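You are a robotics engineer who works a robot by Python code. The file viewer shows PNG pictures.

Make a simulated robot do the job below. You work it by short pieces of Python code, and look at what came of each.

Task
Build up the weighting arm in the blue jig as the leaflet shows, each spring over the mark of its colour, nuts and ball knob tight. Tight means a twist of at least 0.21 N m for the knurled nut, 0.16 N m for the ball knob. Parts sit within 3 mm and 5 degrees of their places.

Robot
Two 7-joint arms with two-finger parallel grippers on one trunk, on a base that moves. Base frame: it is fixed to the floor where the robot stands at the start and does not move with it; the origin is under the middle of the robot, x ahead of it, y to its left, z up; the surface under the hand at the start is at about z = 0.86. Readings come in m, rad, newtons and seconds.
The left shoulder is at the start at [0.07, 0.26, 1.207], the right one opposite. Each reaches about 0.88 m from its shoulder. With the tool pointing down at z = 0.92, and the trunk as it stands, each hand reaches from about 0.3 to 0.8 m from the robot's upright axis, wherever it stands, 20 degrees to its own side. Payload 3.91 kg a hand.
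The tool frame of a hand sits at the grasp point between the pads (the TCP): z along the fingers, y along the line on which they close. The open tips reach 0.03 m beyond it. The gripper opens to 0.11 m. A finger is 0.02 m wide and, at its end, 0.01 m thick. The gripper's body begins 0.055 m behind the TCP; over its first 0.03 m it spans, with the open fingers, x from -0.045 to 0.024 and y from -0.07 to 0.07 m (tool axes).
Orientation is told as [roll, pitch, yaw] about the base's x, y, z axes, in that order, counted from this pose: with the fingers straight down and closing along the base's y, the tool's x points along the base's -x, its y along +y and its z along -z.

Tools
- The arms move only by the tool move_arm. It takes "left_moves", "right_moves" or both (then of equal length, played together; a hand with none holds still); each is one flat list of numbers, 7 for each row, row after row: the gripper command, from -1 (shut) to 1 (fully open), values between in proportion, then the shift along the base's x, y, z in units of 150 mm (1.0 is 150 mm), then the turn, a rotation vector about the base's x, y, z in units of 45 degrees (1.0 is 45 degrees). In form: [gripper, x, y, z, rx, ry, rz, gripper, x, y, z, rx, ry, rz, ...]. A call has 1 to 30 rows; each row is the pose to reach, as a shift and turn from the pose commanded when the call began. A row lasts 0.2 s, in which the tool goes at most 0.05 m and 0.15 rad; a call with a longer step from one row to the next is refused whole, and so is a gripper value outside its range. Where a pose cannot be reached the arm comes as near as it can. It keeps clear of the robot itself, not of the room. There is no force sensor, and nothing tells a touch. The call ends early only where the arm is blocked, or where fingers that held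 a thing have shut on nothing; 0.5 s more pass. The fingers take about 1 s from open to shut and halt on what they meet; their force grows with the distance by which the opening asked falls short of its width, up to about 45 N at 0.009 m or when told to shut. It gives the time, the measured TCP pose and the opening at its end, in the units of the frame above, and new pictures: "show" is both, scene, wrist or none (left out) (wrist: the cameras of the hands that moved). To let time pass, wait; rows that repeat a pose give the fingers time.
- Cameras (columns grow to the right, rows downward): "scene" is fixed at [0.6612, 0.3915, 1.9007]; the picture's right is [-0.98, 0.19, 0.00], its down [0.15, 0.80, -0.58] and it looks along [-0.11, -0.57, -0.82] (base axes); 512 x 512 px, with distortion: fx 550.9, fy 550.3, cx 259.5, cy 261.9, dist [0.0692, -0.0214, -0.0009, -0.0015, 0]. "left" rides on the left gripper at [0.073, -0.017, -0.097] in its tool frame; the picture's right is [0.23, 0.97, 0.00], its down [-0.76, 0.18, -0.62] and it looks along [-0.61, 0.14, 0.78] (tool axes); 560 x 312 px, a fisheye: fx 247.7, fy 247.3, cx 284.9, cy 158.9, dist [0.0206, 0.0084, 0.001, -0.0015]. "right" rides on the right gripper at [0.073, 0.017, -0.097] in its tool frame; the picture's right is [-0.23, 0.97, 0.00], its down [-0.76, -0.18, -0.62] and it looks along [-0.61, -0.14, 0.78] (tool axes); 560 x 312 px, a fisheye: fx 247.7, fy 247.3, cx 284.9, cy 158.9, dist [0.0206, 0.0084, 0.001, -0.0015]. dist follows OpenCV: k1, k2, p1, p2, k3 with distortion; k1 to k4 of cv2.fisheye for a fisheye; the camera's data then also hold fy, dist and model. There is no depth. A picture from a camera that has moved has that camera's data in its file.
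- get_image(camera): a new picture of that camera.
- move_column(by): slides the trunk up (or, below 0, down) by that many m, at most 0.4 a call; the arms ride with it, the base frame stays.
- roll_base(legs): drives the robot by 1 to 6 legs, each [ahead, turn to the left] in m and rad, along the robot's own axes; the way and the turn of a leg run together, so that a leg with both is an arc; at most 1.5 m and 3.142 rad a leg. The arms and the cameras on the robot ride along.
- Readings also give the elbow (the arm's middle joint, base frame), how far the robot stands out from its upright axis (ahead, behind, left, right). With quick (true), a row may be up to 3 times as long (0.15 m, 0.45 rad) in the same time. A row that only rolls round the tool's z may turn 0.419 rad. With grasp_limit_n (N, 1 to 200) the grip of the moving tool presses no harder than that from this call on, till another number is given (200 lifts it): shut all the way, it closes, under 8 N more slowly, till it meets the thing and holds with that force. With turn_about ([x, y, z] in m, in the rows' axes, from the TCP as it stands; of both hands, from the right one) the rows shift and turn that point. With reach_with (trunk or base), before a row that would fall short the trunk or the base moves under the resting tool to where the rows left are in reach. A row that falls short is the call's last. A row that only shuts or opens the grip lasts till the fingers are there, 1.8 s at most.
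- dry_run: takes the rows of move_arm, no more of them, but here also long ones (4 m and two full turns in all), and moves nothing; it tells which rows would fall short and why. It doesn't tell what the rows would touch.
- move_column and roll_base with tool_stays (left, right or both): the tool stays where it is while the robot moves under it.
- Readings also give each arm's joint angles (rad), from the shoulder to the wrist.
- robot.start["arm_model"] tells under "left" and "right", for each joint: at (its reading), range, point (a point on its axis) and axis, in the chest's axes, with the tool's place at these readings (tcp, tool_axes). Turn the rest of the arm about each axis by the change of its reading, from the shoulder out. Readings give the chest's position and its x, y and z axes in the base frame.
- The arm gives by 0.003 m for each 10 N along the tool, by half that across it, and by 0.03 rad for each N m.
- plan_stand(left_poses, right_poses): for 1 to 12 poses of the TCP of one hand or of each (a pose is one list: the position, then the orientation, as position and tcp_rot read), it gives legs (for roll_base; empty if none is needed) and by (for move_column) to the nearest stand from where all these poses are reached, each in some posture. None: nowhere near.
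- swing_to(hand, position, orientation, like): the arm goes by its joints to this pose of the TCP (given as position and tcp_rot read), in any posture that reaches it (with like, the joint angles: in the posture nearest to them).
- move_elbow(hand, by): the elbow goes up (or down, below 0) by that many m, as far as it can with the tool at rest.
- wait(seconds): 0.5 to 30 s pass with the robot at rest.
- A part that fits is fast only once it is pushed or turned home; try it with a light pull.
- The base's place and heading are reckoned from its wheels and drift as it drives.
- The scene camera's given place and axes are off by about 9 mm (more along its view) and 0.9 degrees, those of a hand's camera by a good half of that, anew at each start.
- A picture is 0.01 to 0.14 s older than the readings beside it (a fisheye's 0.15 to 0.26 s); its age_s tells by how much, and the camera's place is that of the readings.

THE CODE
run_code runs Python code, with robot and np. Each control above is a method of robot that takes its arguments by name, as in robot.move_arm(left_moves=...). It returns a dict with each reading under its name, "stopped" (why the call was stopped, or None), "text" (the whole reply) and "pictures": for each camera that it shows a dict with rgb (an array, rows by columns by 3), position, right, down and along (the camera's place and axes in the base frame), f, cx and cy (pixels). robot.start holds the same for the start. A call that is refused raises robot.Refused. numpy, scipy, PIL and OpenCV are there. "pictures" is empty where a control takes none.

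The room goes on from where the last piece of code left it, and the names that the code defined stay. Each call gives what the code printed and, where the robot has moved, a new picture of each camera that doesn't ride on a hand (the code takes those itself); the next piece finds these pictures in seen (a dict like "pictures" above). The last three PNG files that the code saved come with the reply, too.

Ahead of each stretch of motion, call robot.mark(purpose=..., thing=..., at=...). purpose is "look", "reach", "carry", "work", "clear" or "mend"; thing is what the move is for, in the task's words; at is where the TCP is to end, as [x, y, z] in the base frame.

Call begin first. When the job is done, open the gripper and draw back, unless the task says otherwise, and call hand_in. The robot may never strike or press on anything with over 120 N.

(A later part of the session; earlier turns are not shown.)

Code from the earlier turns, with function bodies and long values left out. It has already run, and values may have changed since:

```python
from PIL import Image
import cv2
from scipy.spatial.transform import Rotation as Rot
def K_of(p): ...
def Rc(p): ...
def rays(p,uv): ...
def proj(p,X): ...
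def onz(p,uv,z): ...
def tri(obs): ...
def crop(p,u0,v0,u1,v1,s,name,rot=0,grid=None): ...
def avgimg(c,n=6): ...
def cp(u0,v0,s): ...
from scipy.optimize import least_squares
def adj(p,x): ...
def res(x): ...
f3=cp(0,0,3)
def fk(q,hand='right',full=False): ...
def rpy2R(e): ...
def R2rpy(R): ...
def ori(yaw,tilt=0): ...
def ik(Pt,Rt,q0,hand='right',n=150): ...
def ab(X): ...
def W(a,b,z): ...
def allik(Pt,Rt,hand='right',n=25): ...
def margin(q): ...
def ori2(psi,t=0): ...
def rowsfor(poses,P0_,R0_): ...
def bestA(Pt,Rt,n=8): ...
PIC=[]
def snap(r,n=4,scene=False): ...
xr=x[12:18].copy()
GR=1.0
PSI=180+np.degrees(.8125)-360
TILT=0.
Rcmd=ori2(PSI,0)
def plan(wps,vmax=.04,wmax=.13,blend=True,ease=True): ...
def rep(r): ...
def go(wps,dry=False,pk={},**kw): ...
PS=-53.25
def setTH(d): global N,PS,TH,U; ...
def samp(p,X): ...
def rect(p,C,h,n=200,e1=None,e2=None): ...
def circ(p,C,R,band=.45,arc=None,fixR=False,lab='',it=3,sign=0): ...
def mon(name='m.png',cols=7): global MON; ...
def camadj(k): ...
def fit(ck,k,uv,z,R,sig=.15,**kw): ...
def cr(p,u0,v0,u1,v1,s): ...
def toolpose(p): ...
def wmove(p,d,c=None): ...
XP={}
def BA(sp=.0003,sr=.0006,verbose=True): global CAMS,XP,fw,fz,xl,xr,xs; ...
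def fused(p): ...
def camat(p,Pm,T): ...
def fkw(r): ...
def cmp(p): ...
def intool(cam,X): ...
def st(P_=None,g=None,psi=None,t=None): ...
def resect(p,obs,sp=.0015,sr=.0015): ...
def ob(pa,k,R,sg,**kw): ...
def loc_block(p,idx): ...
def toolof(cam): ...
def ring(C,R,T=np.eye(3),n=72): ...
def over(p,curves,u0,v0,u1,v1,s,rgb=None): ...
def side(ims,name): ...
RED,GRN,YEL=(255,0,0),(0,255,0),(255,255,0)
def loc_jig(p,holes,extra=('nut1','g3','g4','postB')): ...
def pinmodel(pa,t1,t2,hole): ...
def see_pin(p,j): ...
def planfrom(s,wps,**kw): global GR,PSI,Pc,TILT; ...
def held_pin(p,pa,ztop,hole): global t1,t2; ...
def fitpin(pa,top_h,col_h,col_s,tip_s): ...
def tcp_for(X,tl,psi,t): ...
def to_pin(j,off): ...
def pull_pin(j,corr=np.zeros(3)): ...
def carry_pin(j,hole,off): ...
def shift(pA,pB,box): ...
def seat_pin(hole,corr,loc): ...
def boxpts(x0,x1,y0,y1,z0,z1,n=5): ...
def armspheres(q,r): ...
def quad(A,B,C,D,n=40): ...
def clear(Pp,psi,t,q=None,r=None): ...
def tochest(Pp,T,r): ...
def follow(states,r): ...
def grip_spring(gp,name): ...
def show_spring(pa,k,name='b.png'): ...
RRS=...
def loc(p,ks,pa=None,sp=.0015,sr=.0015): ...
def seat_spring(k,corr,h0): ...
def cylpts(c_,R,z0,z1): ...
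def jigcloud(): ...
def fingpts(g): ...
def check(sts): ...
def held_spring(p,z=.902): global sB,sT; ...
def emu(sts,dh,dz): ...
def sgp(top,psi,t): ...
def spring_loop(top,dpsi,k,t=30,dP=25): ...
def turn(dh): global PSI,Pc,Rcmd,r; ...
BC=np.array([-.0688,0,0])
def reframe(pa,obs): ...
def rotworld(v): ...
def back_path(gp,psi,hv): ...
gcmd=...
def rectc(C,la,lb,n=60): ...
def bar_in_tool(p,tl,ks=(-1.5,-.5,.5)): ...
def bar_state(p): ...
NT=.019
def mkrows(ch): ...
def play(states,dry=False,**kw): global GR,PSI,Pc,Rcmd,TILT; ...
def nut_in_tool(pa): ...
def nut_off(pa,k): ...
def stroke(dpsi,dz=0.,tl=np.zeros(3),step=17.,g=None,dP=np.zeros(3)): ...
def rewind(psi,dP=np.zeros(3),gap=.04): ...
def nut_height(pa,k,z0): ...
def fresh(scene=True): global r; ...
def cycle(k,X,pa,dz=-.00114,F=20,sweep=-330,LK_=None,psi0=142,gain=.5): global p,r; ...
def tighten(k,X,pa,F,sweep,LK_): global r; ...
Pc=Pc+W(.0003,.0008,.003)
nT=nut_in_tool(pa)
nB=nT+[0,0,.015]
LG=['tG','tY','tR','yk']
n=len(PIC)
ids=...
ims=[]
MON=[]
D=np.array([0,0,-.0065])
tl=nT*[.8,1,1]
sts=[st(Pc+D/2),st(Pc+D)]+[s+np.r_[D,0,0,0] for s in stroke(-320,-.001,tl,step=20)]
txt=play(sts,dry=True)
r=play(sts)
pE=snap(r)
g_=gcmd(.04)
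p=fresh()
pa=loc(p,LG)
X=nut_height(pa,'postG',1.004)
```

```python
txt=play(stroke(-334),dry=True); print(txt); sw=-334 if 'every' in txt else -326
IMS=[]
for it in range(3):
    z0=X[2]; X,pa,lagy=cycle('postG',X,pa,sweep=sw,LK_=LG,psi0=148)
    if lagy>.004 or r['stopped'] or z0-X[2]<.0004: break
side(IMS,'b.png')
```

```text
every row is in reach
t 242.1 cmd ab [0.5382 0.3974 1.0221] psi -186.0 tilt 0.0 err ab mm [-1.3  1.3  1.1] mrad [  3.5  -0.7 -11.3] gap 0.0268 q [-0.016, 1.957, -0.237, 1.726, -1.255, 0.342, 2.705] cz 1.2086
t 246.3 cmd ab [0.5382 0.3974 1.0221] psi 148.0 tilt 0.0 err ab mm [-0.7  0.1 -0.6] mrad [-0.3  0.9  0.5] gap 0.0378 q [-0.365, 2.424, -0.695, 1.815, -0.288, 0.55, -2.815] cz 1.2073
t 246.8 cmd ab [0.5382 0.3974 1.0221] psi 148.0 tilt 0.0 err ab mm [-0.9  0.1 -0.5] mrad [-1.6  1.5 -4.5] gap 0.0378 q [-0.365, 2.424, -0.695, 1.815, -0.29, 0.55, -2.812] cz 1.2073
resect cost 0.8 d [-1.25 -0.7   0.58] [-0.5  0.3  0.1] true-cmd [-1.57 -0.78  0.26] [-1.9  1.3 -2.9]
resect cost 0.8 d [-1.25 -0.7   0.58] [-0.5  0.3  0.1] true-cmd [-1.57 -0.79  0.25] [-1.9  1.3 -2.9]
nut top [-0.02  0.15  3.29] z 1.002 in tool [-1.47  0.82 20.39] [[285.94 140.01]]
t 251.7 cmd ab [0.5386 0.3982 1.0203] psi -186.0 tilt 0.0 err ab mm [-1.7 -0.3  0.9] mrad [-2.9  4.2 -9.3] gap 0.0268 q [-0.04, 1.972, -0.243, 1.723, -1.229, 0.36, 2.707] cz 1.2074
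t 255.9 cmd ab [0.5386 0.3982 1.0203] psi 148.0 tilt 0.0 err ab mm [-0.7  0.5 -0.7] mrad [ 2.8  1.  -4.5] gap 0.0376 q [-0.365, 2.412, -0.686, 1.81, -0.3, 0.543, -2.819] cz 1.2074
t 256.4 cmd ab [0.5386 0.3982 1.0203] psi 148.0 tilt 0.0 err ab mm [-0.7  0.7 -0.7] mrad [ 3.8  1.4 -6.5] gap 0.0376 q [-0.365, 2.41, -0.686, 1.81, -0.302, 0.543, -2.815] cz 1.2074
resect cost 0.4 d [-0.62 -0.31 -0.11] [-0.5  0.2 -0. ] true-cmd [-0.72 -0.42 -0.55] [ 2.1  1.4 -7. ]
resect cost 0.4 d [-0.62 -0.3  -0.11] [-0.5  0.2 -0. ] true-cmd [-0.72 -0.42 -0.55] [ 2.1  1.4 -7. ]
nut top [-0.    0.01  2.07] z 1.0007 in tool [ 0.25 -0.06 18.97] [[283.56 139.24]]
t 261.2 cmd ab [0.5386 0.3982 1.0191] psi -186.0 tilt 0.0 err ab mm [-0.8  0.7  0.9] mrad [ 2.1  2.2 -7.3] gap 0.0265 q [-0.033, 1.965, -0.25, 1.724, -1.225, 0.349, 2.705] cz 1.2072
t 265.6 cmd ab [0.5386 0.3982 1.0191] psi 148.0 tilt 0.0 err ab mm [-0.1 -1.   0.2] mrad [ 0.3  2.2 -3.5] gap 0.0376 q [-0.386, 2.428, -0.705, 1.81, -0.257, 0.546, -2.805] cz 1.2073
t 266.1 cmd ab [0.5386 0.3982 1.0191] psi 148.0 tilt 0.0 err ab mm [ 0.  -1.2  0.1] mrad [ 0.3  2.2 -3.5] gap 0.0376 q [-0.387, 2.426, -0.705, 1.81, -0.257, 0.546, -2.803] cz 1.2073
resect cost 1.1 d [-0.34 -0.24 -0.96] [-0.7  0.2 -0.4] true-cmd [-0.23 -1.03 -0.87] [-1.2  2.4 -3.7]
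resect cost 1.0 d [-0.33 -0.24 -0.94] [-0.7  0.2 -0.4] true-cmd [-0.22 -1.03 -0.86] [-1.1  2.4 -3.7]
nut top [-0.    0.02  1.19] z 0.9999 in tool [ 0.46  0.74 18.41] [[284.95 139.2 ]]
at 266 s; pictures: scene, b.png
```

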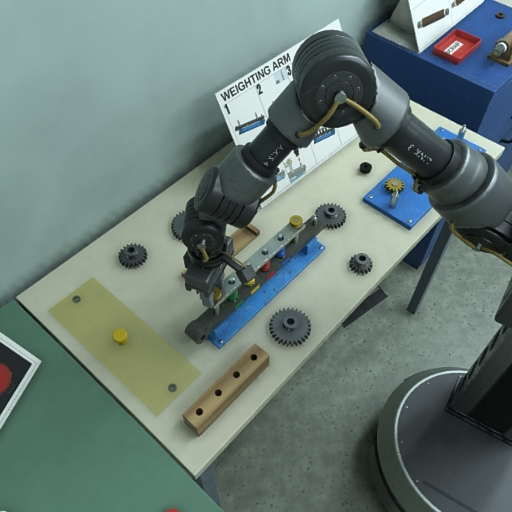

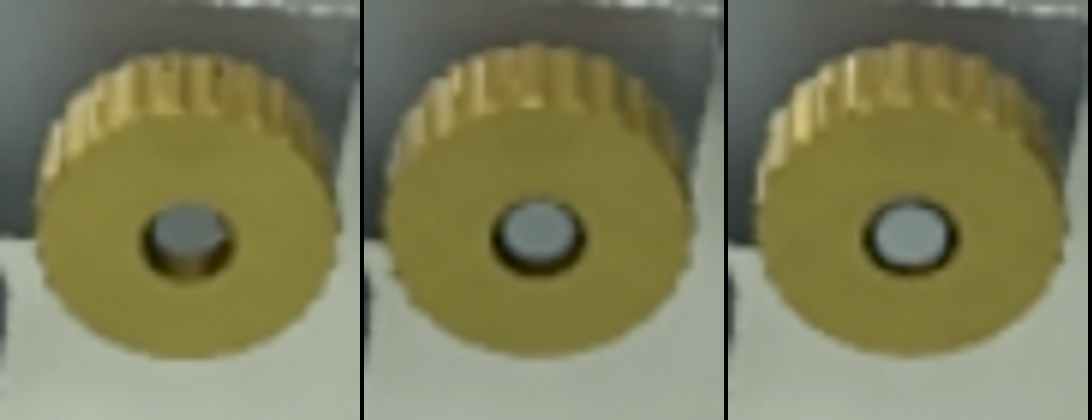

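```python
def springback(p1,p2):
    a1=adj(fused(p1),xr); g1=cv2.cvtColor(p1['rgb'],cv2.COLOR_RGB2GRAY); g2=cv2.cvtColor(p2['rgb'],cv2.COLOR_RGB2GRAY)
    m=np.zeros_like(g1); m[8:185,70:500]=255; m[90:,195:375]=0
    A=cv2.goodFeaturesToTrack(g1,200,.01,6,mask=m); B,s_,_=cv2.calcOpticalFlowPyrLK(g1,g2,A,None,winSize=(15,15)); A=A[s_[:,0]==1,0]; B=B[s_[:,0]==1,0]
    Xa=onz(a1,A,.88); c0=toolof(a1)[0]
    o=least_squares(lambda v:np.r_[((proj(wmove(a1,v,c0),Xa)-B)/.1).ravel(),v[:3]/.0005,v[3:5]/.003],np.zeros(6),loss='soft_l1',x_scale=.001)
    print('spring-back',(o.x*1e3).round(2),len(A)); return o.x
def final_turn(X,pa,sweep,dz,F=38,gap=.042):
    global r
    t=intool(pa,X); corr=Rcmd@((t-[0,-.0004,0])*[.6,.6,0])
    if np.linalg.norm(corr)<.0006: corr*=0
    P1=Pc+corr
    r=play(([st(P1)] if corr.any() else [])+[st(P1,-1)]+[s+np.r_[corr,0,0,0] for s in stroke(sweep,dz,g=-1,step=min(16,abs(sweep)/4))],grasp_limit_n=F)
    p1=fresh(); r=play([st(g=gcmd(gap))]); p2=fresh(); springback(p1,p2)
    side([over(p1,[],245,85,325,170,8),over(p2,[],245,85,325,170,8)],'b.png'); return p2
p=final_turn(X,pa,-328,-.0008); crop(p,0,0,560,312,3,'a.png')
```

```text
t 272.0 cmd ab [0.5381 0.3988 1.0183] psi -180.0 tilt 0.0 err ab mm [ 0.1 -1.1  0.9] mrad [1.4 0.2 2. ] gap 0.0268 q [-0.038, 1.967, -0.25, 1.726, -1.222, 0.349, 2.594] cz 1.2086
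t 272.5 cmd ab [0.5381 0.3988 1.0183] psi -180.0 tilt 0.0 err ab mm [ 0.1 -1.1  0.9] mrad [1.4 0.2 1. ] gap 0.0268 q [-0.038, 1.967, -0.248, 1.726, -1.223, 0.349, 2.597] cz 1.2086
t 273.1 cmd ab [0.5381 0.3988 1.0183] psi -180.0 tilt 0.0 err ab mm [0.1 0.2 1.1] mrad [-0.3  2.8 -9. ] gap 0.042 q [-0.042, 1.967, -0.244, 1.723, -1.223, 0.351, 2.602] cz 1.2081
t 273.6 cmd ab [0.5381 0.3988 1.0183] psi -180.0 tilt 0.0 err ab mm [-0.1  0.   1. ] mrad [-0.3  2.8 -7. ] gap 0.042 q [-0.042, 1.967, -0.246, 1.723, -1.223, 0.349, 2.601] cz 1.2082
spring-back [ 0.86 -0.16 -0.74 -0.8  -1.04 -6.91] 128
at 274 s; pictures: scene, b.png, a.png
```

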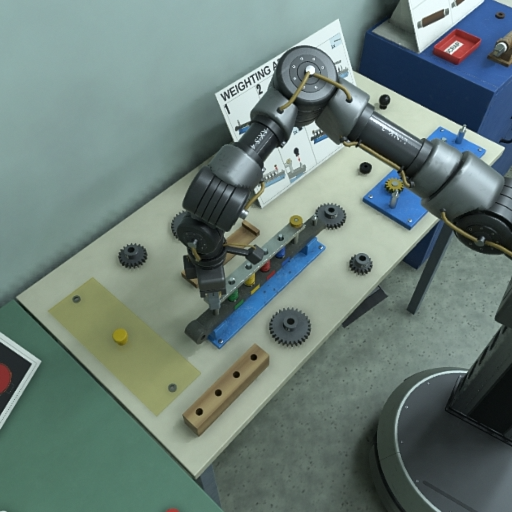

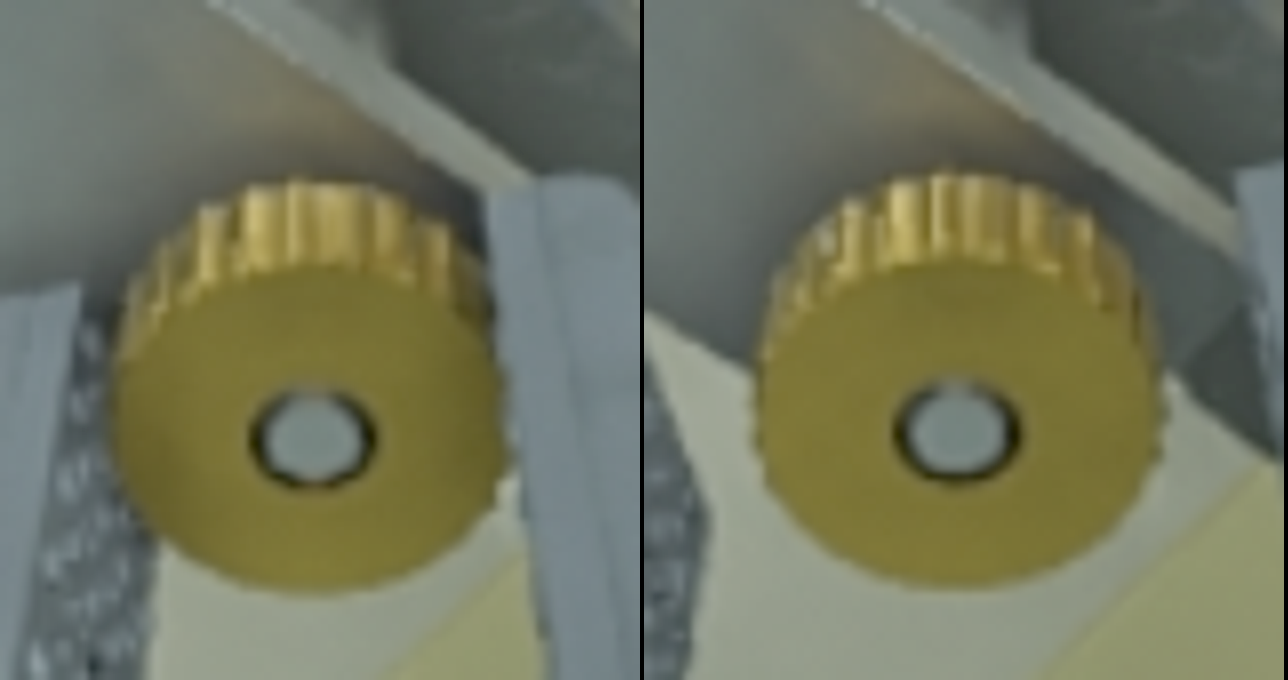

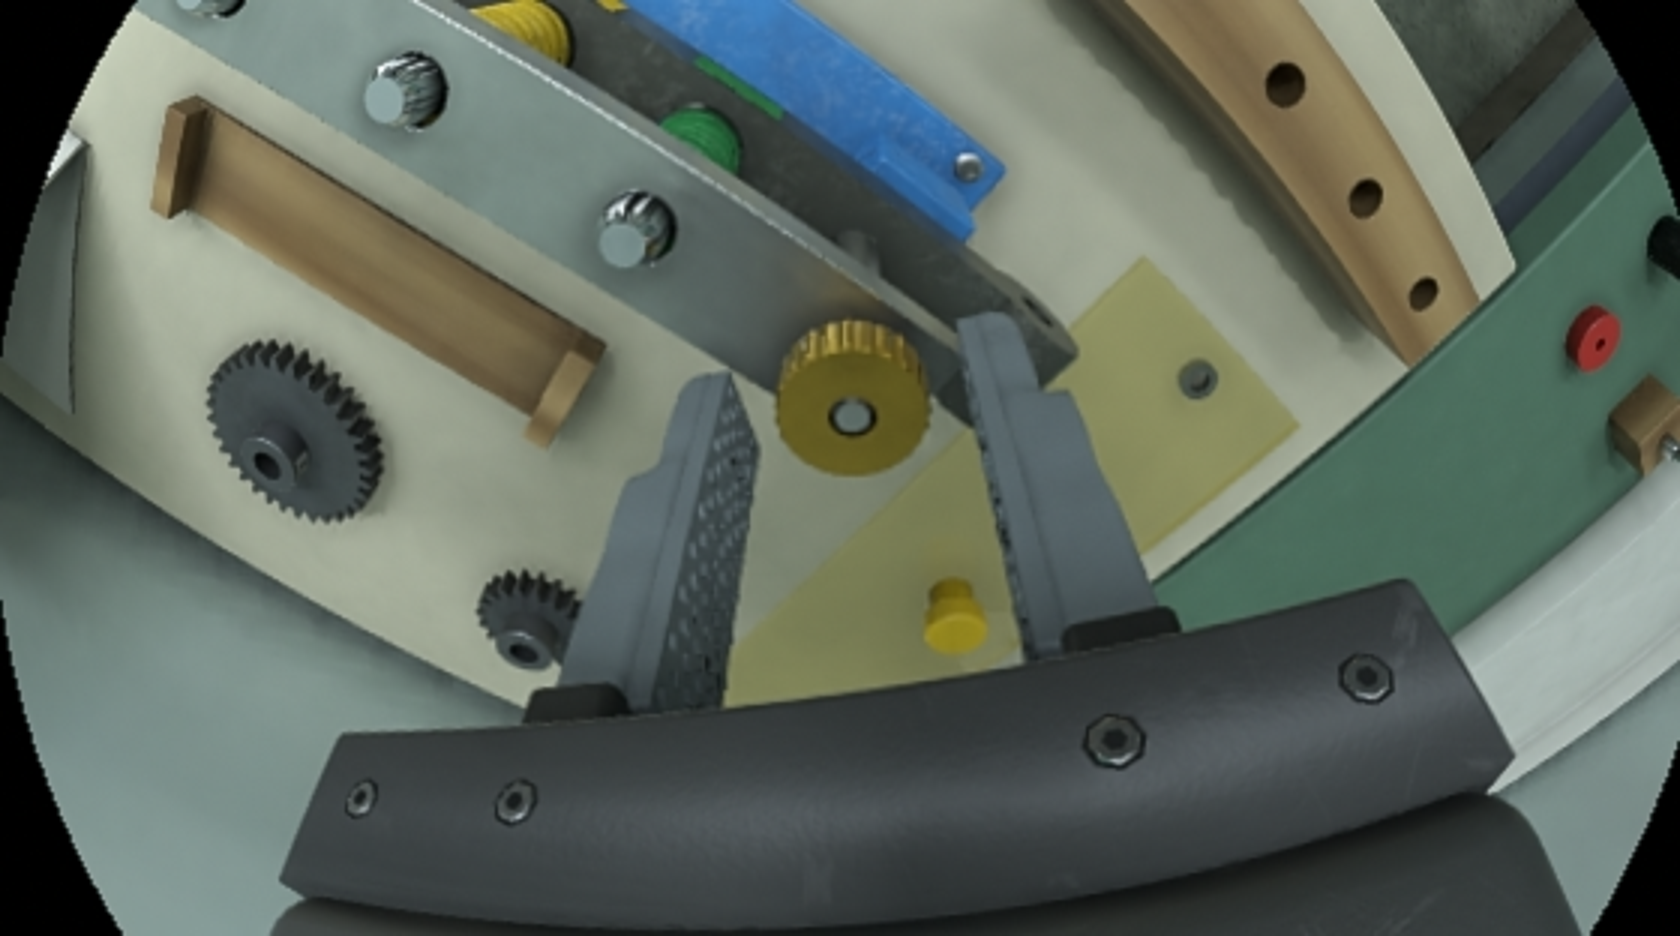

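```python
import inspect
print(ab(Pc),PSI,TILT,GR)
print(r['text'])
```

```text
[0.53814237 0.39879671 1.01833251] -180.0 0.0 -0.23636363636363633
time_s: 273.6
left_position: [-0.0387, 0.5753, 1.218]
left_tcp_rot: [0.0, 0.002, 0.852]
left_finger_gap: 0.1101
left_joint angles: [2.621, 0.695, -2.265, 1.85, -1.463, 0.735, 2.485]
left_elbow: [-0.2771, 0.501, 1.4639]
right_position: [0.645, -0.1804, 1.0193]
right_tcp_rot: [0.002, 0.002, -0.007]
right_finger_gap: 0.042
right_joint angles: [-0.042, 1.967, -0.246, 1.723, -1.223, 0.349, 2.601]
right_elbow: [0.4633, -0.3236, 1.3469]
trunk travel left (down, up): [-0.717, 0.223]
robot x, y, heading: [-0.07, -0.0017, 0.851]
stands out: [0.507, 0.284, 0.566, 0.711]
chest position: [-0.0687, -0.0004, 1.2082]
chest axes: [[0.659, 0.7521, -0.0002], [-0.7521, 0.659, 0.0002], [0.0003, 0.0, 1.0]]
at 274 s; pictures: none, as the robot has not moved
```

```python
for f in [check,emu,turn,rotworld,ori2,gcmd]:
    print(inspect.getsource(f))
print(RRS)
print({k:ab(v).round(4) for k,v in XP.items()})
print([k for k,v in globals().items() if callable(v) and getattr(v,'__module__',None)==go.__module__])
```

```text
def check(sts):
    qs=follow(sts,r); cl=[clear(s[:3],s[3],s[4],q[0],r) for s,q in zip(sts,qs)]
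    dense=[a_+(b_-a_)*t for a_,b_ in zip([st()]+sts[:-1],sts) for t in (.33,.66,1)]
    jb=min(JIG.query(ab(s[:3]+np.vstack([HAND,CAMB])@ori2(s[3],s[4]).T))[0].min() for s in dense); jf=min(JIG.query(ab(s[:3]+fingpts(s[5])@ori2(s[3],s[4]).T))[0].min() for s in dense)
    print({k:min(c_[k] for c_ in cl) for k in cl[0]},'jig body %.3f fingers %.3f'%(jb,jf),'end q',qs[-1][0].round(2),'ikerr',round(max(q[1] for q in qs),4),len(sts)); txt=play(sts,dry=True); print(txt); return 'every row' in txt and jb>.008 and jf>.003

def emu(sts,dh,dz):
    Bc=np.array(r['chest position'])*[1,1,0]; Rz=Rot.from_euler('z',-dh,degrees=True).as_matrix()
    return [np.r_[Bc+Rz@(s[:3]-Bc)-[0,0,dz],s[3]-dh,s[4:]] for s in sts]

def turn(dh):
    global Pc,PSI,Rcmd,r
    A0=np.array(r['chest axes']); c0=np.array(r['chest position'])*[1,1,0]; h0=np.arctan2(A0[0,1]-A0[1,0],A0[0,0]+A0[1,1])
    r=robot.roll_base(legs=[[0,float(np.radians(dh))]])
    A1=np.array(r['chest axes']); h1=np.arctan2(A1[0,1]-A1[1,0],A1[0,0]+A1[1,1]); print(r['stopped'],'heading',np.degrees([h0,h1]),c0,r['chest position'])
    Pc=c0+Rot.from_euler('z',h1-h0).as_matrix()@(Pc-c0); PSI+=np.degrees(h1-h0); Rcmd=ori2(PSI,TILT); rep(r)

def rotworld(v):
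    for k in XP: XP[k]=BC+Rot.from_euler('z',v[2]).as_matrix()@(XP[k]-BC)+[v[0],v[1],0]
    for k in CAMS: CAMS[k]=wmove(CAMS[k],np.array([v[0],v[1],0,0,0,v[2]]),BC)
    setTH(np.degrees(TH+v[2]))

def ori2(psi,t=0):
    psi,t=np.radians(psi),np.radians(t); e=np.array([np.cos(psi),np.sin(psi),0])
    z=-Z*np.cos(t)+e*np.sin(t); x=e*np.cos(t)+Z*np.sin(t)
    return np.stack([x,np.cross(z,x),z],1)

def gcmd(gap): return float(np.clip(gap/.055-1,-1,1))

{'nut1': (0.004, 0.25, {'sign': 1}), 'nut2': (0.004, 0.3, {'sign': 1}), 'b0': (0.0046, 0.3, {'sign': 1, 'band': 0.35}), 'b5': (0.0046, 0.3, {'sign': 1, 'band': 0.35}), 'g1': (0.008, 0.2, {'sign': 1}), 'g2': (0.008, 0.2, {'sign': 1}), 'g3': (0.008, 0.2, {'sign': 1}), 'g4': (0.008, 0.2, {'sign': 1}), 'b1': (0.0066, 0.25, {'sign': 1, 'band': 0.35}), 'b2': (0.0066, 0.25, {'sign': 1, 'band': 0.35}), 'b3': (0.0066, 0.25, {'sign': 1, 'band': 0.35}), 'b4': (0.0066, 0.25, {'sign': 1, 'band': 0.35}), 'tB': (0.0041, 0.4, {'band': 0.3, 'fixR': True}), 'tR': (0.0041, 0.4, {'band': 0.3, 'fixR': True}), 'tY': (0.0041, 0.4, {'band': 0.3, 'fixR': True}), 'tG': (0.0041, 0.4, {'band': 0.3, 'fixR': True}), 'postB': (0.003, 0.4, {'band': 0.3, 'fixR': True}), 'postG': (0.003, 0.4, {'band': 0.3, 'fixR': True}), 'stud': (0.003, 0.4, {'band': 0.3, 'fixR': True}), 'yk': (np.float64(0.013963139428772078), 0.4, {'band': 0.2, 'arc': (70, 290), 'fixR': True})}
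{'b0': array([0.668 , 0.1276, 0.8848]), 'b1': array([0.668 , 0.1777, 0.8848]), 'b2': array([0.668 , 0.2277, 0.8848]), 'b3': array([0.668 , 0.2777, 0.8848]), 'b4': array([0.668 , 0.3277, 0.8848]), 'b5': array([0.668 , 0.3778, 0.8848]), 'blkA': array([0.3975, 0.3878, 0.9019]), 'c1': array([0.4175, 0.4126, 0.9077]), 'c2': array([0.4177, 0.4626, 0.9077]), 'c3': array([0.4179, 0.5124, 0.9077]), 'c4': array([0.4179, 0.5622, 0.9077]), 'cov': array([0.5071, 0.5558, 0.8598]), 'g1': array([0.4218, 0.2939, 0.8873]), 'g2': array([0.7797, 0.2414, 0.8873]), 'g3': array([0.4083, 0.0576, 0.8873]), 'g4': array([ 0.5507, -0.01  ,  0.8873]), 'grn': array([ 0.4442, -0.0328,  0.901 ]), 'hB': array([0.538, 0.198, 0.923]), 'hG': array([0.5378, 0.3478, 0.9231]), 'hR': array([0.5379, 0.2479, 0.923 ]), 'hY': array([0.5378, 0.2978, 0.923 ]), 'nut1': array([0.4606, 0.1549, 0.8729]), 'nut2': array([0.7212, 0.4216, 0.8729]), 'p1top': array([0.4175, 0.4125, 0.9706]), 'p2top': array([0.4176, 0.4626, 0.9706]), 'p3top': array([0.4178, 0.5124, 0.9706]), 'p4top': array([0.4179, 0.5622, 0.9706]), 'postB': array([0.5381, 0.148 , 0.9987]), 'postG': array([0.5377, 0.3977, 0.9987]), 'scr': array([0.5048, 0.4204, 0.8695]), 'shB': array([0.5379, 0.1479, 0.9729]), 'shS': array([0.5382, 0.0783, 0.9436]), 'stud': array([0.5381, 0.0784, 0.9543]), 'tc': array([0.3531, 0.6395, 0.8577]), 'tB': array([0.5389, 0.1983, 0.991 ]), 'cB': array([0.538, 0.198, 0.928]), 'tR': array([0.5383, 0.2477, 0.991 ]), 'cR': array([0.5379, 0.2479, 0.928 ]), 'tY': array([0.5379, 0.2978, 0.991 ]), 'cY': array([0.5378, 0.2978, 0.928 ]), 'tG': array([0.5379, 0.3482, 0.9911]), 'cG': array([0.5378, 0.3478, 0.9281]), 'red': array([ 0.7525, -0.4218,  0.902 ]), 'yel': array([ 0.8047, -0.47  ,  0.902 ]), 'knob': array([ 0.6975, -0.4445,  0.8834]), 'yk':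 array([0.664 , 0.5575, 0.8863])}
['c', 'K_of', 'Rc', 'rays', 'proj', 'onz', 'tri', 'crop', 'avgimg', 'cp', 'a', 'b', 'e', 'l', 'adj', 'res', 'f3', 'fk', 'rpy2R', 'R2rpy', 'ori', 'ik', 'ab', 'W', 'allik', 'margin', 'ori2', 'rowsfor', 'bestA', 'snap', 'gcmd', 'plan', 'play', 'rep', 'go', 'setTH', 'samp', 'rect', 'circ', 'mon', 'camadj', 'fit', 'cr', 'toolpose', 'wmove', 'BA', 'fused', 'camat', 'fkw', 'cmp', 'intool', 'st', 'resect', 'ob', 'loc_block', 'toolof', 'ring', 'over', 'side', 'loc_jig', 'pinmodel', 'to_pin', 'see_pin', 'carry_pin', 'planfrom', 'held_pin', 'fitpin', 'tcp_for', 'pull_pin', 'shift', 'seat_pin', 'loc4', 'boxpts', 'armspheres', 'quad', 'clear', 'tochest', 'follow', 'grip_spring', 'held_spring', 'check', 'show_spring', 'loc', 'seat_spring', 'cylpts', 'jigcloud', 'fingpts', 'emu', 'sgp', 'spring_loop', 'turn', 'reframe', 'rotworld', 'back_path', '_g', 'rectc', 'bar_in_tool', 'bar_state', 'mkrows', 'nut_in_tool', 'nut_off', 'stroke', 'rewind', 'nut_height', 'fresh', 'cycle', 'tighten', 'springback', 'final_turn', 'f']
at 274 s; pictures: none, as the robot has not moved
```

```python
p=PIC[-1]; pa=loc(p,LG); X=nut_height(pa,'postG',.999); MON.clear()
robot.mark(purpose='work',thing='knurled nut',at=[float(v) for v in Pc])
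p=final_turn(X,pa,-18,-.00006,F=40)
```

```text
resect cost 0.5 d [-0.19 -1.03 -0.25] [-0.5  0.1  0.1] true-cmd [ 0.08 -1.02  0.16] [-1.4  2.5 -6.4]
resect cost 0.5 d [-0.18 -1.03 -0.24] [-0.5  0.1  0.1] true-cmd [ 0.08 -1.02  0.17] [-1.4  2.5 -6.4]
nut top [ 0.22 -0.28  0.53] z 0.9992 in tool [ 0.41  0.03 19.3 ] [[283.65 138.61]]
t 275.8 cmd ab [0.5381 0.3988 1.0183] psi -198.0 tilt 0.0 err ab mm [-0.9 -0.7 -0.1] mrad [-1.4  0.3  4.2] gap 0.0262 q [-0.028, 1.937, -0.218, 1.719, -1.271, 0.326, 2.896] cz 1.2081
t 276.3 cmd ab [0.5381 0.3988 1.0183] psi -198.0 tilt 0.0 err ab mm [-0.9 -0.7 -0.2] mrad [0.  0.  0.2] gap 0.0261 q [-0.026, 1.937, -0.218, 1.719, -1.272, 0.326, 2.897] cz 1.2081
t 276.8 cmd ab [0.5381 0.3988 1.0183] psi -198.0 tilt 0.0 err ab mm [-0.8 -1.2 -1.1] mrad [-0.6  0.8 -8.8] gap 0.0424 q [-0.026, 1.936, -0.22, 1.721, -1.272, 0.325, 2.908] cz 1.2079
t 277.4 cmd ab [0.5381 0.3988 1.0183] psi -198.0 tilt 0.0 err ab mm [-0.8 -1.2 -0.9] mrad [ 0.6 -0.8 -8.8] gap 0.0424 q [-0.024, 1.936, -0.22, 1.721, -1.272, 0.325, 2.908] cz 1.208
spring-back [-0.22  0.57 -1.42 -1.65 -2.84 -9.51] 133
at 277 s; pictures: scene, b.png
```

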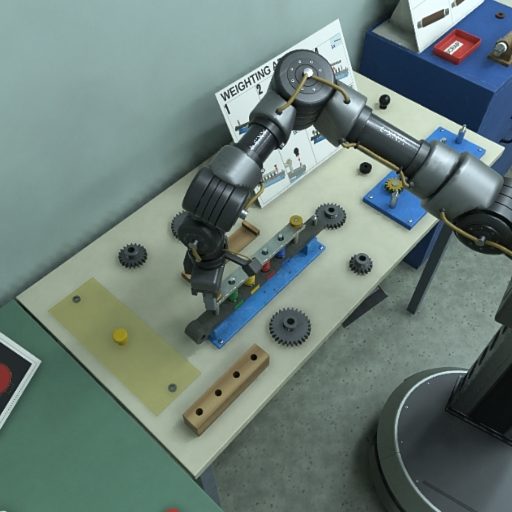

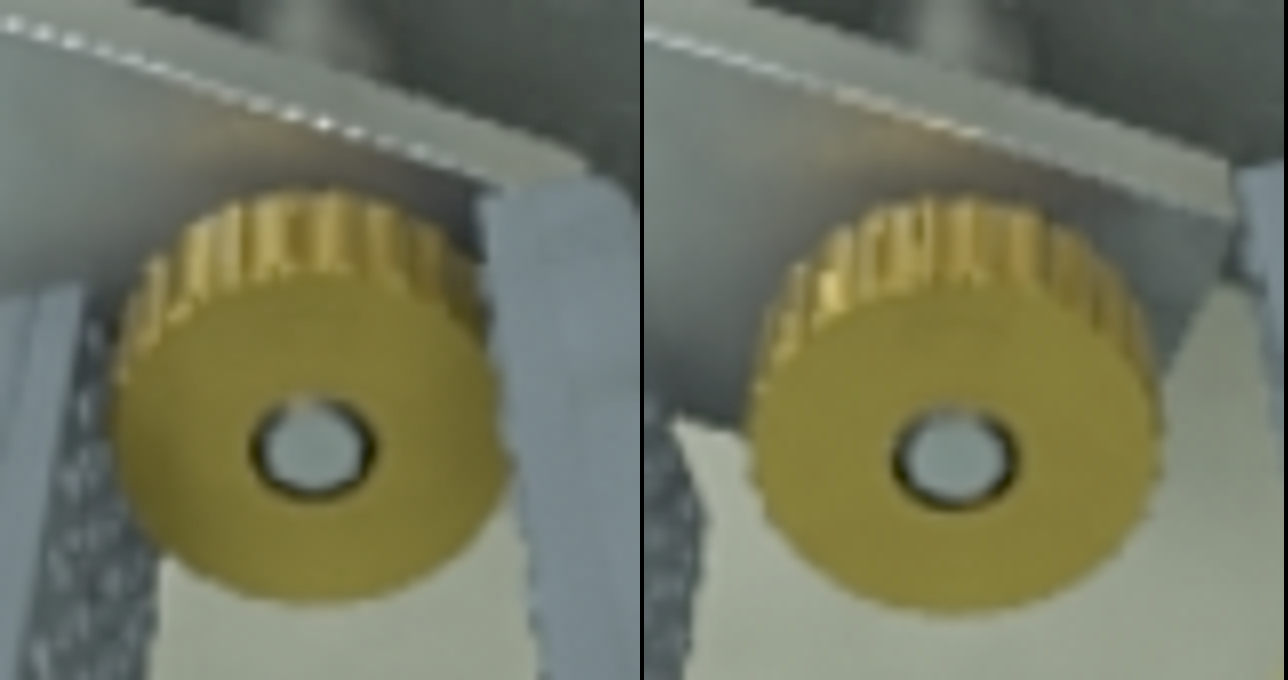

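```python
am=robot.start['arm_model']['right']; print([j['range'] for j in am['joints']] if 'joints' in am else am)
print(PS,ab(BC), NT, nB)
def fake(dh,dz):
    A=np.array(r['chest axes'])@Rot.from_euler('z',dh,degrees=True).as_matrix().T
    f_=dict(r); f_['chest axes']=A.tolist(); f_['chest position']=list(np.array(r['chest position'])+[0,0,dz]); return f_
S=avgimg('scene',4); crop(S,330,60,480,190,7,'a.png',grid=10)
```

```text
{'at': [-0.25936, 2.43875, 0.31119, 1.83068, -1.22749, 0.7744, 2.23175], 'range': [[-1.15192, 2.96706], [-0.40143, 2.56563], [-2.56563, 2.56563], [0.03491, 2.51327], [-1.46608, 1.46608], [-2.00713, 2.00713], [-3.00197, 3.00197]], 'point': [[0.0698, -0.1877, 0.0001], [0.0698, -0.2601, 0.0001], [0.092, -0.3335, 0.0838], [0.1739, -0.4974, 0.2776], [0.3936, -0.424, 0.2434], [0.4269, -0.4668, 0.188], [0.4269, -0.4668, 0.133]], 'axis': [[0.0, -1.0, 0.0], [-0.9666, 0.0, 0.2563], [0.1956, -0.6463, 0.7376], [-0.1383, 0.7264, 0.6732], [0.4385, -0.5646, 0.6993], [0.7896, 0.6136, 0.0003], [0.0002, 0.0002, -1.0]], 'slides': [False, False, False, False, False, False, False], 'tcp': [0.4269, -0.4667, -0.002], 'tool_axes': [[-1.0, 0.0004, -0.0002], [0.0004, 1.0, 0.0002], [0.0002, 0.0002, -1.0]]}
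-52.16985284554682 [-0.0421966  -0.05434047  0.        ] 0.019 [-0.00151851 -0.00043015  0.03512671]
at 277 s; pictures: a.png
```

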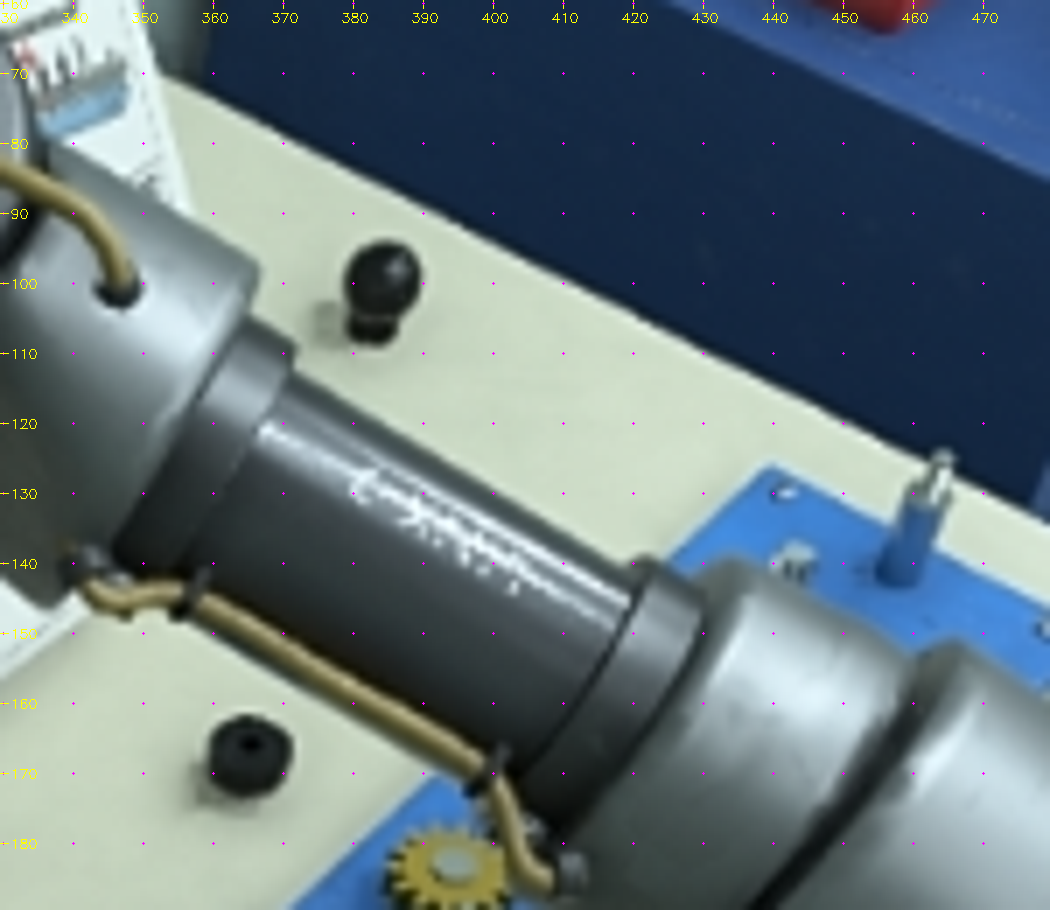

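```python
K=ab(XP['knob']); Sd=ab(XP['stud'])
def path_for(dh,dz,psik):
    Bc=np.array(r['chest position'])*[1,1,0]
    P0=Bc+Rot.from_euler('z',dh,degrees=True).as_matrix()@(Pc-Bc)+[0,0,dz]; ps0=PSI+dh; g=gcmd(.06)
    W_=[(P0,ps0),(W(.635,-.05,1.07),ps0+(psik-ps0)*.3),(W(.635,-.33,1.035),ps0+(psik-ps0)*.8),(W(K[0],K[1],.97),psik),(W(K[0],K[1],.901),psik),(W(K[0],K[1],.97),psik),(W(.63,-.33,1.035),psik+(130-psik)*.3),(W(Sd[0],Sd[1]-.03,1.04),130),(W(Sd[0],Sd[1],.99),130)]
    out=[]
    for (A,pa_),(B,pb_) in zip(W_[:-1],W_[1:]):
        for t in (1/3,2/3,1): out.append(np.r_[A+(B-A)*t,pa_+(pb_-pa_)*t,0,g])
    return out,P0
for dh in (-22,-28,-34):
  for dz in (.05,.1):
    sts,P0=path_for(dh,dz,PS+150); f_=fake(dh,dz); qs=follow(sts,f_)
    cl=[clear(s[:3],s[3],s[4],q[0],f_) for s,q in zip(sts,qs)]
    print(dh,dz,ab(P0).round(3),{k:min(c_[k] for c_ in cl) for k in cl[0]},'err',round(max(q[1] for q in qs),4)); print('   knob',qs[11][0].round(2),'stud',qs[-1][0].round(2))
    print('   ',play(emu(sts,dh,dz),dry=True)[:300])
```

```text
-22 0.05 [0.665 0.149 1.068] {'leaf': 0.037, 'wall': 0.171, 'cab': 0.029, 'low': 0.956, 'armleaf': 0.048} err 0.088
   knob [ 0.62  1.99 -2.55  1.33  0.2   0.51 -2.98] stud [-0.49  2.44 -0.83  2.31 -0.04 -0.   -2.83]
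    right hand would fall short: row 9, 10, 11, 12, 13, 14, 15, 16, 17, 19, 20, 21, 22, 23, 24 (row 9: joint 3, 7 at its end (1 is at the shoulder); short by 0.032 m and 0.244 rad; another posture of the arm reaches the last pose; with reach_with the robot looks for a place from which the rows are in re
-22 0.1 [0.665 0.149 1.118] {'leaf': 0.037, 'wall': 0.171, 'cab': 0.029, 'low': 0.956, 'armleaf': 0.058} err 0.1093
   knob [ 0.63  1.92 -2.55  1.36  0.16  0.41 -2.98] stud [-0.86  2.49 -0.84  2.26  0.31 -0.11 -2.82]
    right hand would fall short: row 9, 10, 11, 12, 13, 14, 15, 16, 17, 19, 20, 21, 22, 23, 24 (row 9: joint 3, 7 at its end (1 is at the shoulder); short by 0.045 m and 0.332 rad; another posture of the arm reaches the last pose; with reach_with the robot looks for a place from which the rows are in re
-28 0.05 [0.683 0.074 1.068] {'leaf': 0.037, 'wall': 0.171, 'cab': 0.029, 'low': 0.956, 'armleaf': 0.059} err 0.1094
   knob [ 0.59  1.9  -2.55  1.23  0.34  0.56 -2.98] stud [-0.58  2.5  -0.6   2.28 -0.11  0.03 -2.75]
    right hand would fall short: row 9, 10, 11, 12, 13, 14, 15, 19, 20, 21, 22, 23, 24 (row 9: joint 3, 7 at its end (1 is at the shoulder); short by 0.006 m and 0.035 rad; another posture of the arm reaches the last pose; with reach_with the robot looks for a place from which the rows are in reach)
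-28 0.1 [0.683 0.074 1.118] {'leaf': 0.037, 'wall': 0.171, 'cab': 0.029, 'low': 0.956, 'armleaf': 0.058} err 0.0608
   knob [ 0.6   1.83 -2.55  1.26  0.29  0.45 -2.98] stud [-0.81  2.5  -0.58  2.23  0.06 -0.07 -2.75]
    right hand would fall short: row 9, 10, 11, 12, 13, 14, 15, 19, 20, 21 (row 9: joint 3, 7 at its end (1 is at the shoulder); short by 0.02 m and 0.14 rad; another posture of the arm reaches the last pose; with reach_with the robot looks for a place from which the rows are in reach)
-34 0.05 [ 0.692 -0.003  1.068] {'leaf': 0.037, 'wall': 0.171, 'cab': 0.029, 'low': 0.956, 'armleaf': 0.079} err 0.0636
   knob [ 0.52  1.81 -2.47  1.11  0.44  0.63 -2.95] stud [-0.64  2.51 -0.34  2.23 -0.25  0.07 -2.7 ]
    right hand would fall short: row 19, 20, 21, 22, 23, 24 (row 19: joint 1, 7 at its end (1 is at the shoulder); short by 0.021 m and 0.035 rad; another posture of the arm reaches the last pose; with reach_with the robot looks for a place from which the rows are in reach)
-34 0.1 [ 0.692 -0.003  1.118] {'leaf': 0.037, 'wall': 0.171, 'cab': 0.029, 'low': 0.956, 'armleaf': 0.08} err 0.0104
   knob [-0.17  1.45 -2.49  0.72  1.15  0.27 -2.27] stud [-0.84  2.53 -0.35  2.18 -0.1  -0.03 -2.69]
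    right hand would fall short: row 11, 12, 13, 19, 20 (row 11: joint 3, 7 at its end (1 is at the shoulder); short by 0.008 m and 0.0 rad; another posture of the arm reaches the last pose; with reach_with the robot looks for a place from which the rows are in reach)
at 277 s; pictures: scene
```

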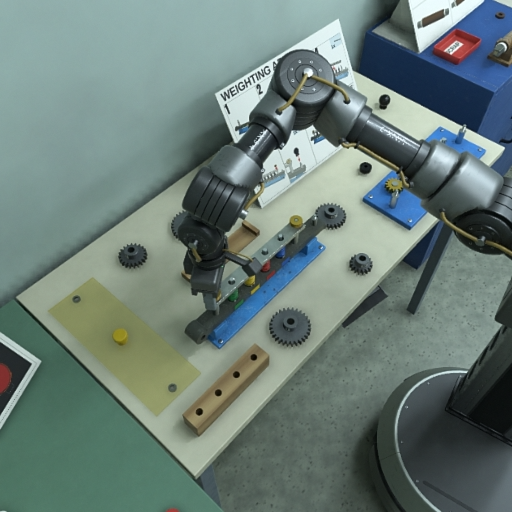

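```python
def path_for(dh,dz,psik,am=.61,zm=1.03):
    Bc=np.array(r['chest position'])*[1,1,0]
    P0=Bc+Rot.from_euler('z',dh,degrees=True).as_matrix()@(Pc-Bc)+[0,0,dz]; ps0=PSI+dh; g=gcmd(.06)
    W_=[(P0,ps0),(W(am+.02,-.1,1.06),ps0+(psik-ps0)*.3),(W(am,-.35,zm),ps0+(psik-ps0)*.8),(W(K[0],K[1],.97),psik),(W(K[0],K[1],.901),psik),(W(K[0],K[1],.96),psik),(W(am,-.35,zm),psik+(130-psik)*.25),(W(Sd[0],Sd[1]-.03,1.04),130),(W(Sd[0],Sd[1],.99),130)]
    out=[]
    for (A,pa_),(B,pb_) in zip(W_[:-1],W_[1:]):
        for t in (1/3,2/3,1): out.append(np.r_[A+(B-A)*t,pa_+(pb_-pa_)*t,0,g])
    return out,P0
for dh in (-24,-29,-34):
  for dz in (.04,.07,.1):
    sts,P0=path_for(dh,dz,PS-10); f_=fake(dh,dz); qs=follow(sts,f_)
    cl=[clear(s[:3],s[3],s[4],q[0],f_) for s,q in zip(sts,qs)]
    print(dh,dz,ab(P0).round(3),{k:min(c_[k] for c_ in cl) for k in cl[0]},'err',round(max(q[1] for q in qs),4)); print('   knob',qs[11][0].round(2),'stud',qs[-1][0].round(2))
    print('   ',play(emu(sts,dh,dz),dry=True)[:200])
```

```text
-24 0.04 [0.672 0.124 1.058] {'leaf': 0.039, 'wall': 0.125, 'cab': 0.029, 'low': 0.956, 'armleaf': 0.08} err 0.0001
   knob [ 1.29  2.15 -2.55  0.93 -0.49  0.74 -0.91] stud [-0.34  2.35 -0.67  2.31 -0.32  0.03 -2.8 ]
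    every row is in reach
-24 0.07 [0.672 0.124 1.088] {'leaf': 0.039, 'wall': 0.125, 'cab': 0.029, 'low': 0.956, 'armleaf': 0.08} err 0.0002
   knob [ 1.5   2.16 -2.55  0.78 -0.73  0.69 -1.13] stud [ 0.01  1.95 -0.57  2.28 -0.91 -0.05 -2.82]
    every row is in reach
-24 0.1 [0.672 0.124 1.118] {'leaf': 0.039, 'wall': 0.125, 'cab': 0.029, 'low': 0.956, 'armleaf': 0.074} err 0.0025
   knob [ 1.81  2.13 -2.55  0.47 -1.03  0.59 -1.48] stud [ 0.85  1.7  -1.17  2.24 -1.27 -0.13 -2.86]
    every row is in reach
-29 0.04 [0.685 0.061 1.058] {'leaf': 0.039, 'wall': 0.125, 'cab': 0.029, 'low': 0.956, 'armleaf': 0.08} err 0.0002
   knob [ 1.13  2.07 -2.43  1.05 -0.41  0.69 -0.8 ] stud [-0.49  2.41 -0.49  2.28 -0.31  0.06 -2.75]
    every row is in reach
-29 0.07 [0.685 0.061 1.088] {'leaf': 0.039, 'wall': 0.125, 'cab': 0.029, 'low': 0.956, 'armleaf': 0.08} err 0.0001
   knob [ 1.28  2.04 -2.55  0.99 -0.43  0.67 -0.83] stud [-0.5   2.23 -0.35  2.25 -0.51 -0.01 -2.77]
    every row is in reach
-29 0.1 [0.685 0.061 1.118] {'leaf': 0.039, 'wall': 0.125, 'cab': 0.029, 'low': 0.956, 'armleaf': 0.08} err 0.0003
   knob [ 1.6   2.07 -2.55  0.81 -0.77  0.58 -1.14] stud [-0.52  1.74  0.14  2.21 -1.17 -0.11 -2.83]
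    every row is in reach
-34 0.04 [ 0.692 -0.003  1.058] {'leaf': 0.039, 'wall': 0.125, 'cab': 0.029, 'low': 0.956, 'armleaf': 0.08} err 0.0002
   knob [ 0.96  1.99 -2.26  1.14 -0.39  0.64 -0.74] stud [-0.58  2.44 -0.28  2.23 -0.38  0.09 -2.71]
    every row is in reach
-34 0.07 [ 0.692 -0.003  1.088] {'leaf': 0.039, 'wall': 0.125, 'cab': 0.029, 'low': 0.956, 'armleaf': 0.08} err 0.0001
   knob [ 1.02  1.92 -2.43  1.1  -0.22  0.64 -0.63] stud [-0.68  2.42 -0.26  2.21 -0.33  0.03 -2.71]
    every row is in reach
-34 0.1 [ 0.692 -0.003  1.118] {'leaf': 0.039, 'wall': 0.125, 'cab': 0.029, 'low': 0.956, 'armleaf': 0.08} err 0.0002
   knob [ 1.36  1.94 -2.55  1.   -0.49  0.59 -0.85] stud [-0.79  2.01  0.23  2.17 -0.9  -0.06 -2.78]
    every row is in reach
at 277 s; pictures: scene
```

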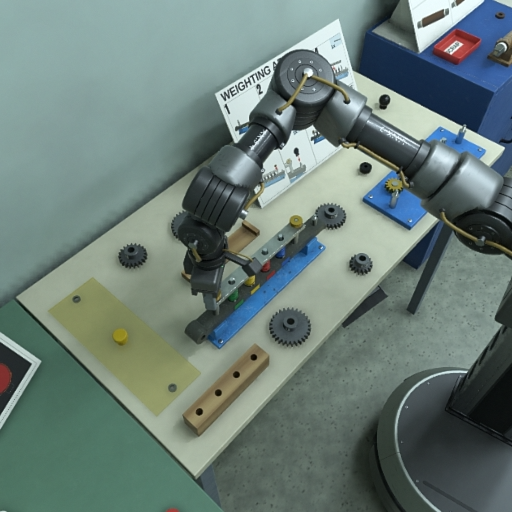

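```python
robot.mark(purpose='clear',thing='knurled nut',at=[float(v) for v in Pc+[0,0,.05]])
z0=r['chest position'][2]; r=robot.move_column(by=.05); Pc=Pc+[0,0,r['chest position'][2]-z0]; print(r['stopped']); rep(r)
robot.mark(purpose='reach',thing='ball knob',at=[float(v) for v in XP['knob']+[0,0,.018]])
turn(-29); rotworld([0,0,.02*np.radians(-29)])
p=snap(r,scene=True); pa=adj(fused(p),xr)
Image.fromarray(over(pa,[(ring(XP[k],RRS[k][0],n=20),RED) for k in ['g4','g3','g1','stud','tB','tR','postB','b0','b1']],0,0,560,312,3)).save('a.png')
```

```text
None
t 278.6 cmd ab [0.5381 0.3988 1.0674] psi -198.0 tilt 0.0 err ab mm [-0.4  0.4 -0.1] mrad [ 0.6 -0.8 -8.8] gap 0.0424 q [-0.03, 1.944, -0.227, 1.723, -1.26, 0.332, 2.911] cz 1.2571
None heading [48.77472705 19.62723061] [-0.0681  0.0003  0.    ] [-0.0692, -0.0007, 1.257]
t 280.8 cmd ab [0.685  0.0589 1.0674] psi -227.1 tilt 0.0 err ab mm [-0.7 -0.1 -0.8] mrad [-0.2  2.  -8.1] gap 0.0424 q [-0.031, 1.944, -0.223, 1.721, -1.26, 0.332, 2.911] cz 1.257
at 281 s; pictures: scene, a.png
```

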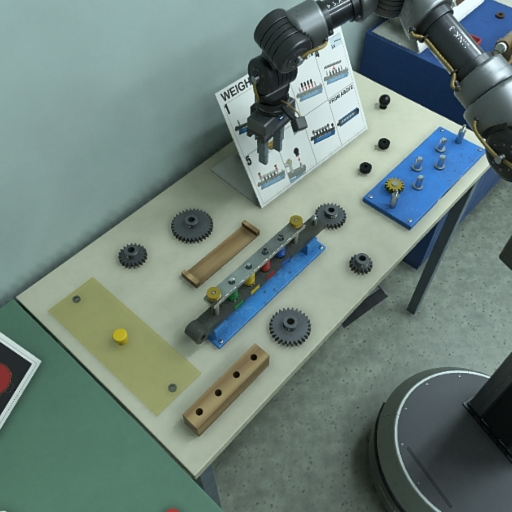

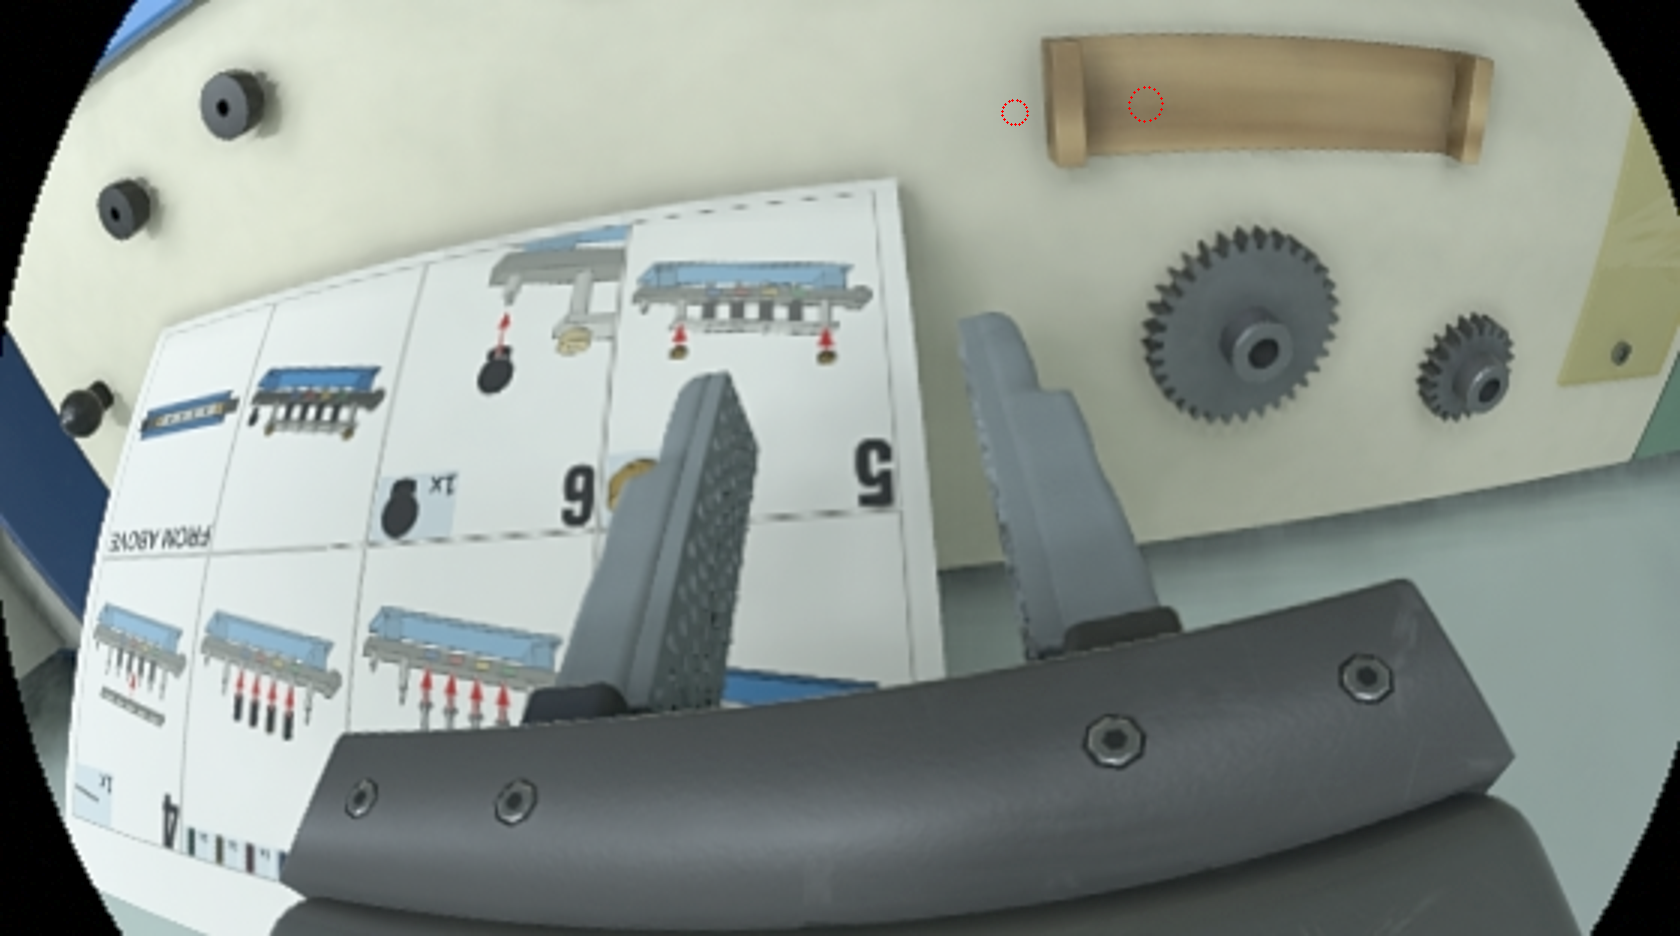

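```python
print(proj(pa,XP['g2']),f3(1263,349),proj(pa,XP['knob']),f3(84,412))
reframe(pa,[('g2',f3(1263,349))])
print(proj(pa,XP['knob']),proj(CAMS['S'],XP['knob']))
K=ab(XP['knob']); Sd=ab(XP['stud']); print(K,Sd,PS)
g=gcmd(.062); psik=PS-10; ps0=PSI
sts=plan([(W(.63,-.1,1.05),ps0+(psik-ps0)*.3,0,g),(W(.615,-.35,1.02),ps0+(psik-ps0)*.76,0,g),(W(K[0]-.003,K[1]+.003,.965),psik,0,g),(W(K[0],K[1],.95),psik,0,g,.02)],wmax=.145)
print(check(sts))
```

```text
[[422.66210087 116.57619835]] (420.5, 115.83333333333333) [[ 26.41756982 138.17614683]] (27.5, 136.83333333333334)
drift [ 4.37380566e-05 -2.85709229e-05 -3.43670610e-03] [[-0.1  0.1  0. ]]
[[ 25.55926563 137.86122803]] [[384.31429122  99.33056155]]
[ 0.6983059  -0.44502356  0.88342184] [0.53887335 0.07782783 0.95433022] -52.946761600746015
{'leaf': 0.045, 'wall': 0.125, 'cab': 0.028, 'low': 1.005, 'armleaf': 0.094} jig body 0.152 fingers 0.130 end q [ 0.94  2.1  -2.36  1.12 -0.29  0.74 -0.71] ikerr 0.0 22
every row is in reach
True
at 281 s; pictures: scene
```

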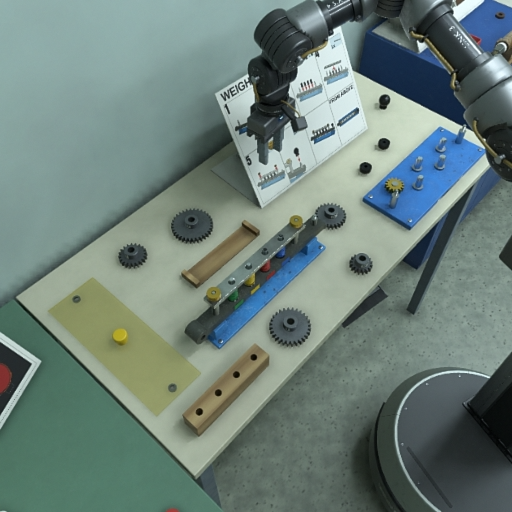

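```python
robot.mark(purpose='reach',thing='ball knob',at=[float(v) for v in XP['knob']+[0,0,.018]])
pk0=pa
r=play(sts); p=fresh(); pa=adj(fused(p),xr)
Image.fromarray(over(pa,[(ring(XP['knob'],.016,n=30),RED),(ring(XP['knob']*[1,1,0]+[0,0,.857],.010,n=30),GRN)],0,0,560,312,3)).save('a.png')
```

```text
t 286.0 cmd ab [ 0.6983 -0.445   0.95  ] psi -62.9 tilt 0.0 err ab mm [-0.3  0.3 -0.2] mrad [-2.1 -0.6 -7. ] gap 0.0604 q [0.93, 2.1, -2.374, 1.129, -0.255, 0.735, -0.674] cz 1.2575
t 286.5 cmd ab [ 0.6983 -0.445   0.95  ] psi -62.9 tilt 0.0 err ab mm [-0.5  0.4 -0.1] mrad [-2.3 -1.6 -8. ] gap 0.0604 q [0.93, 2.1, -2.372, 1.131, -0.255, 0.733, -0.674] cz 1.2575
at 286 s; pictures: scene, a.png
```

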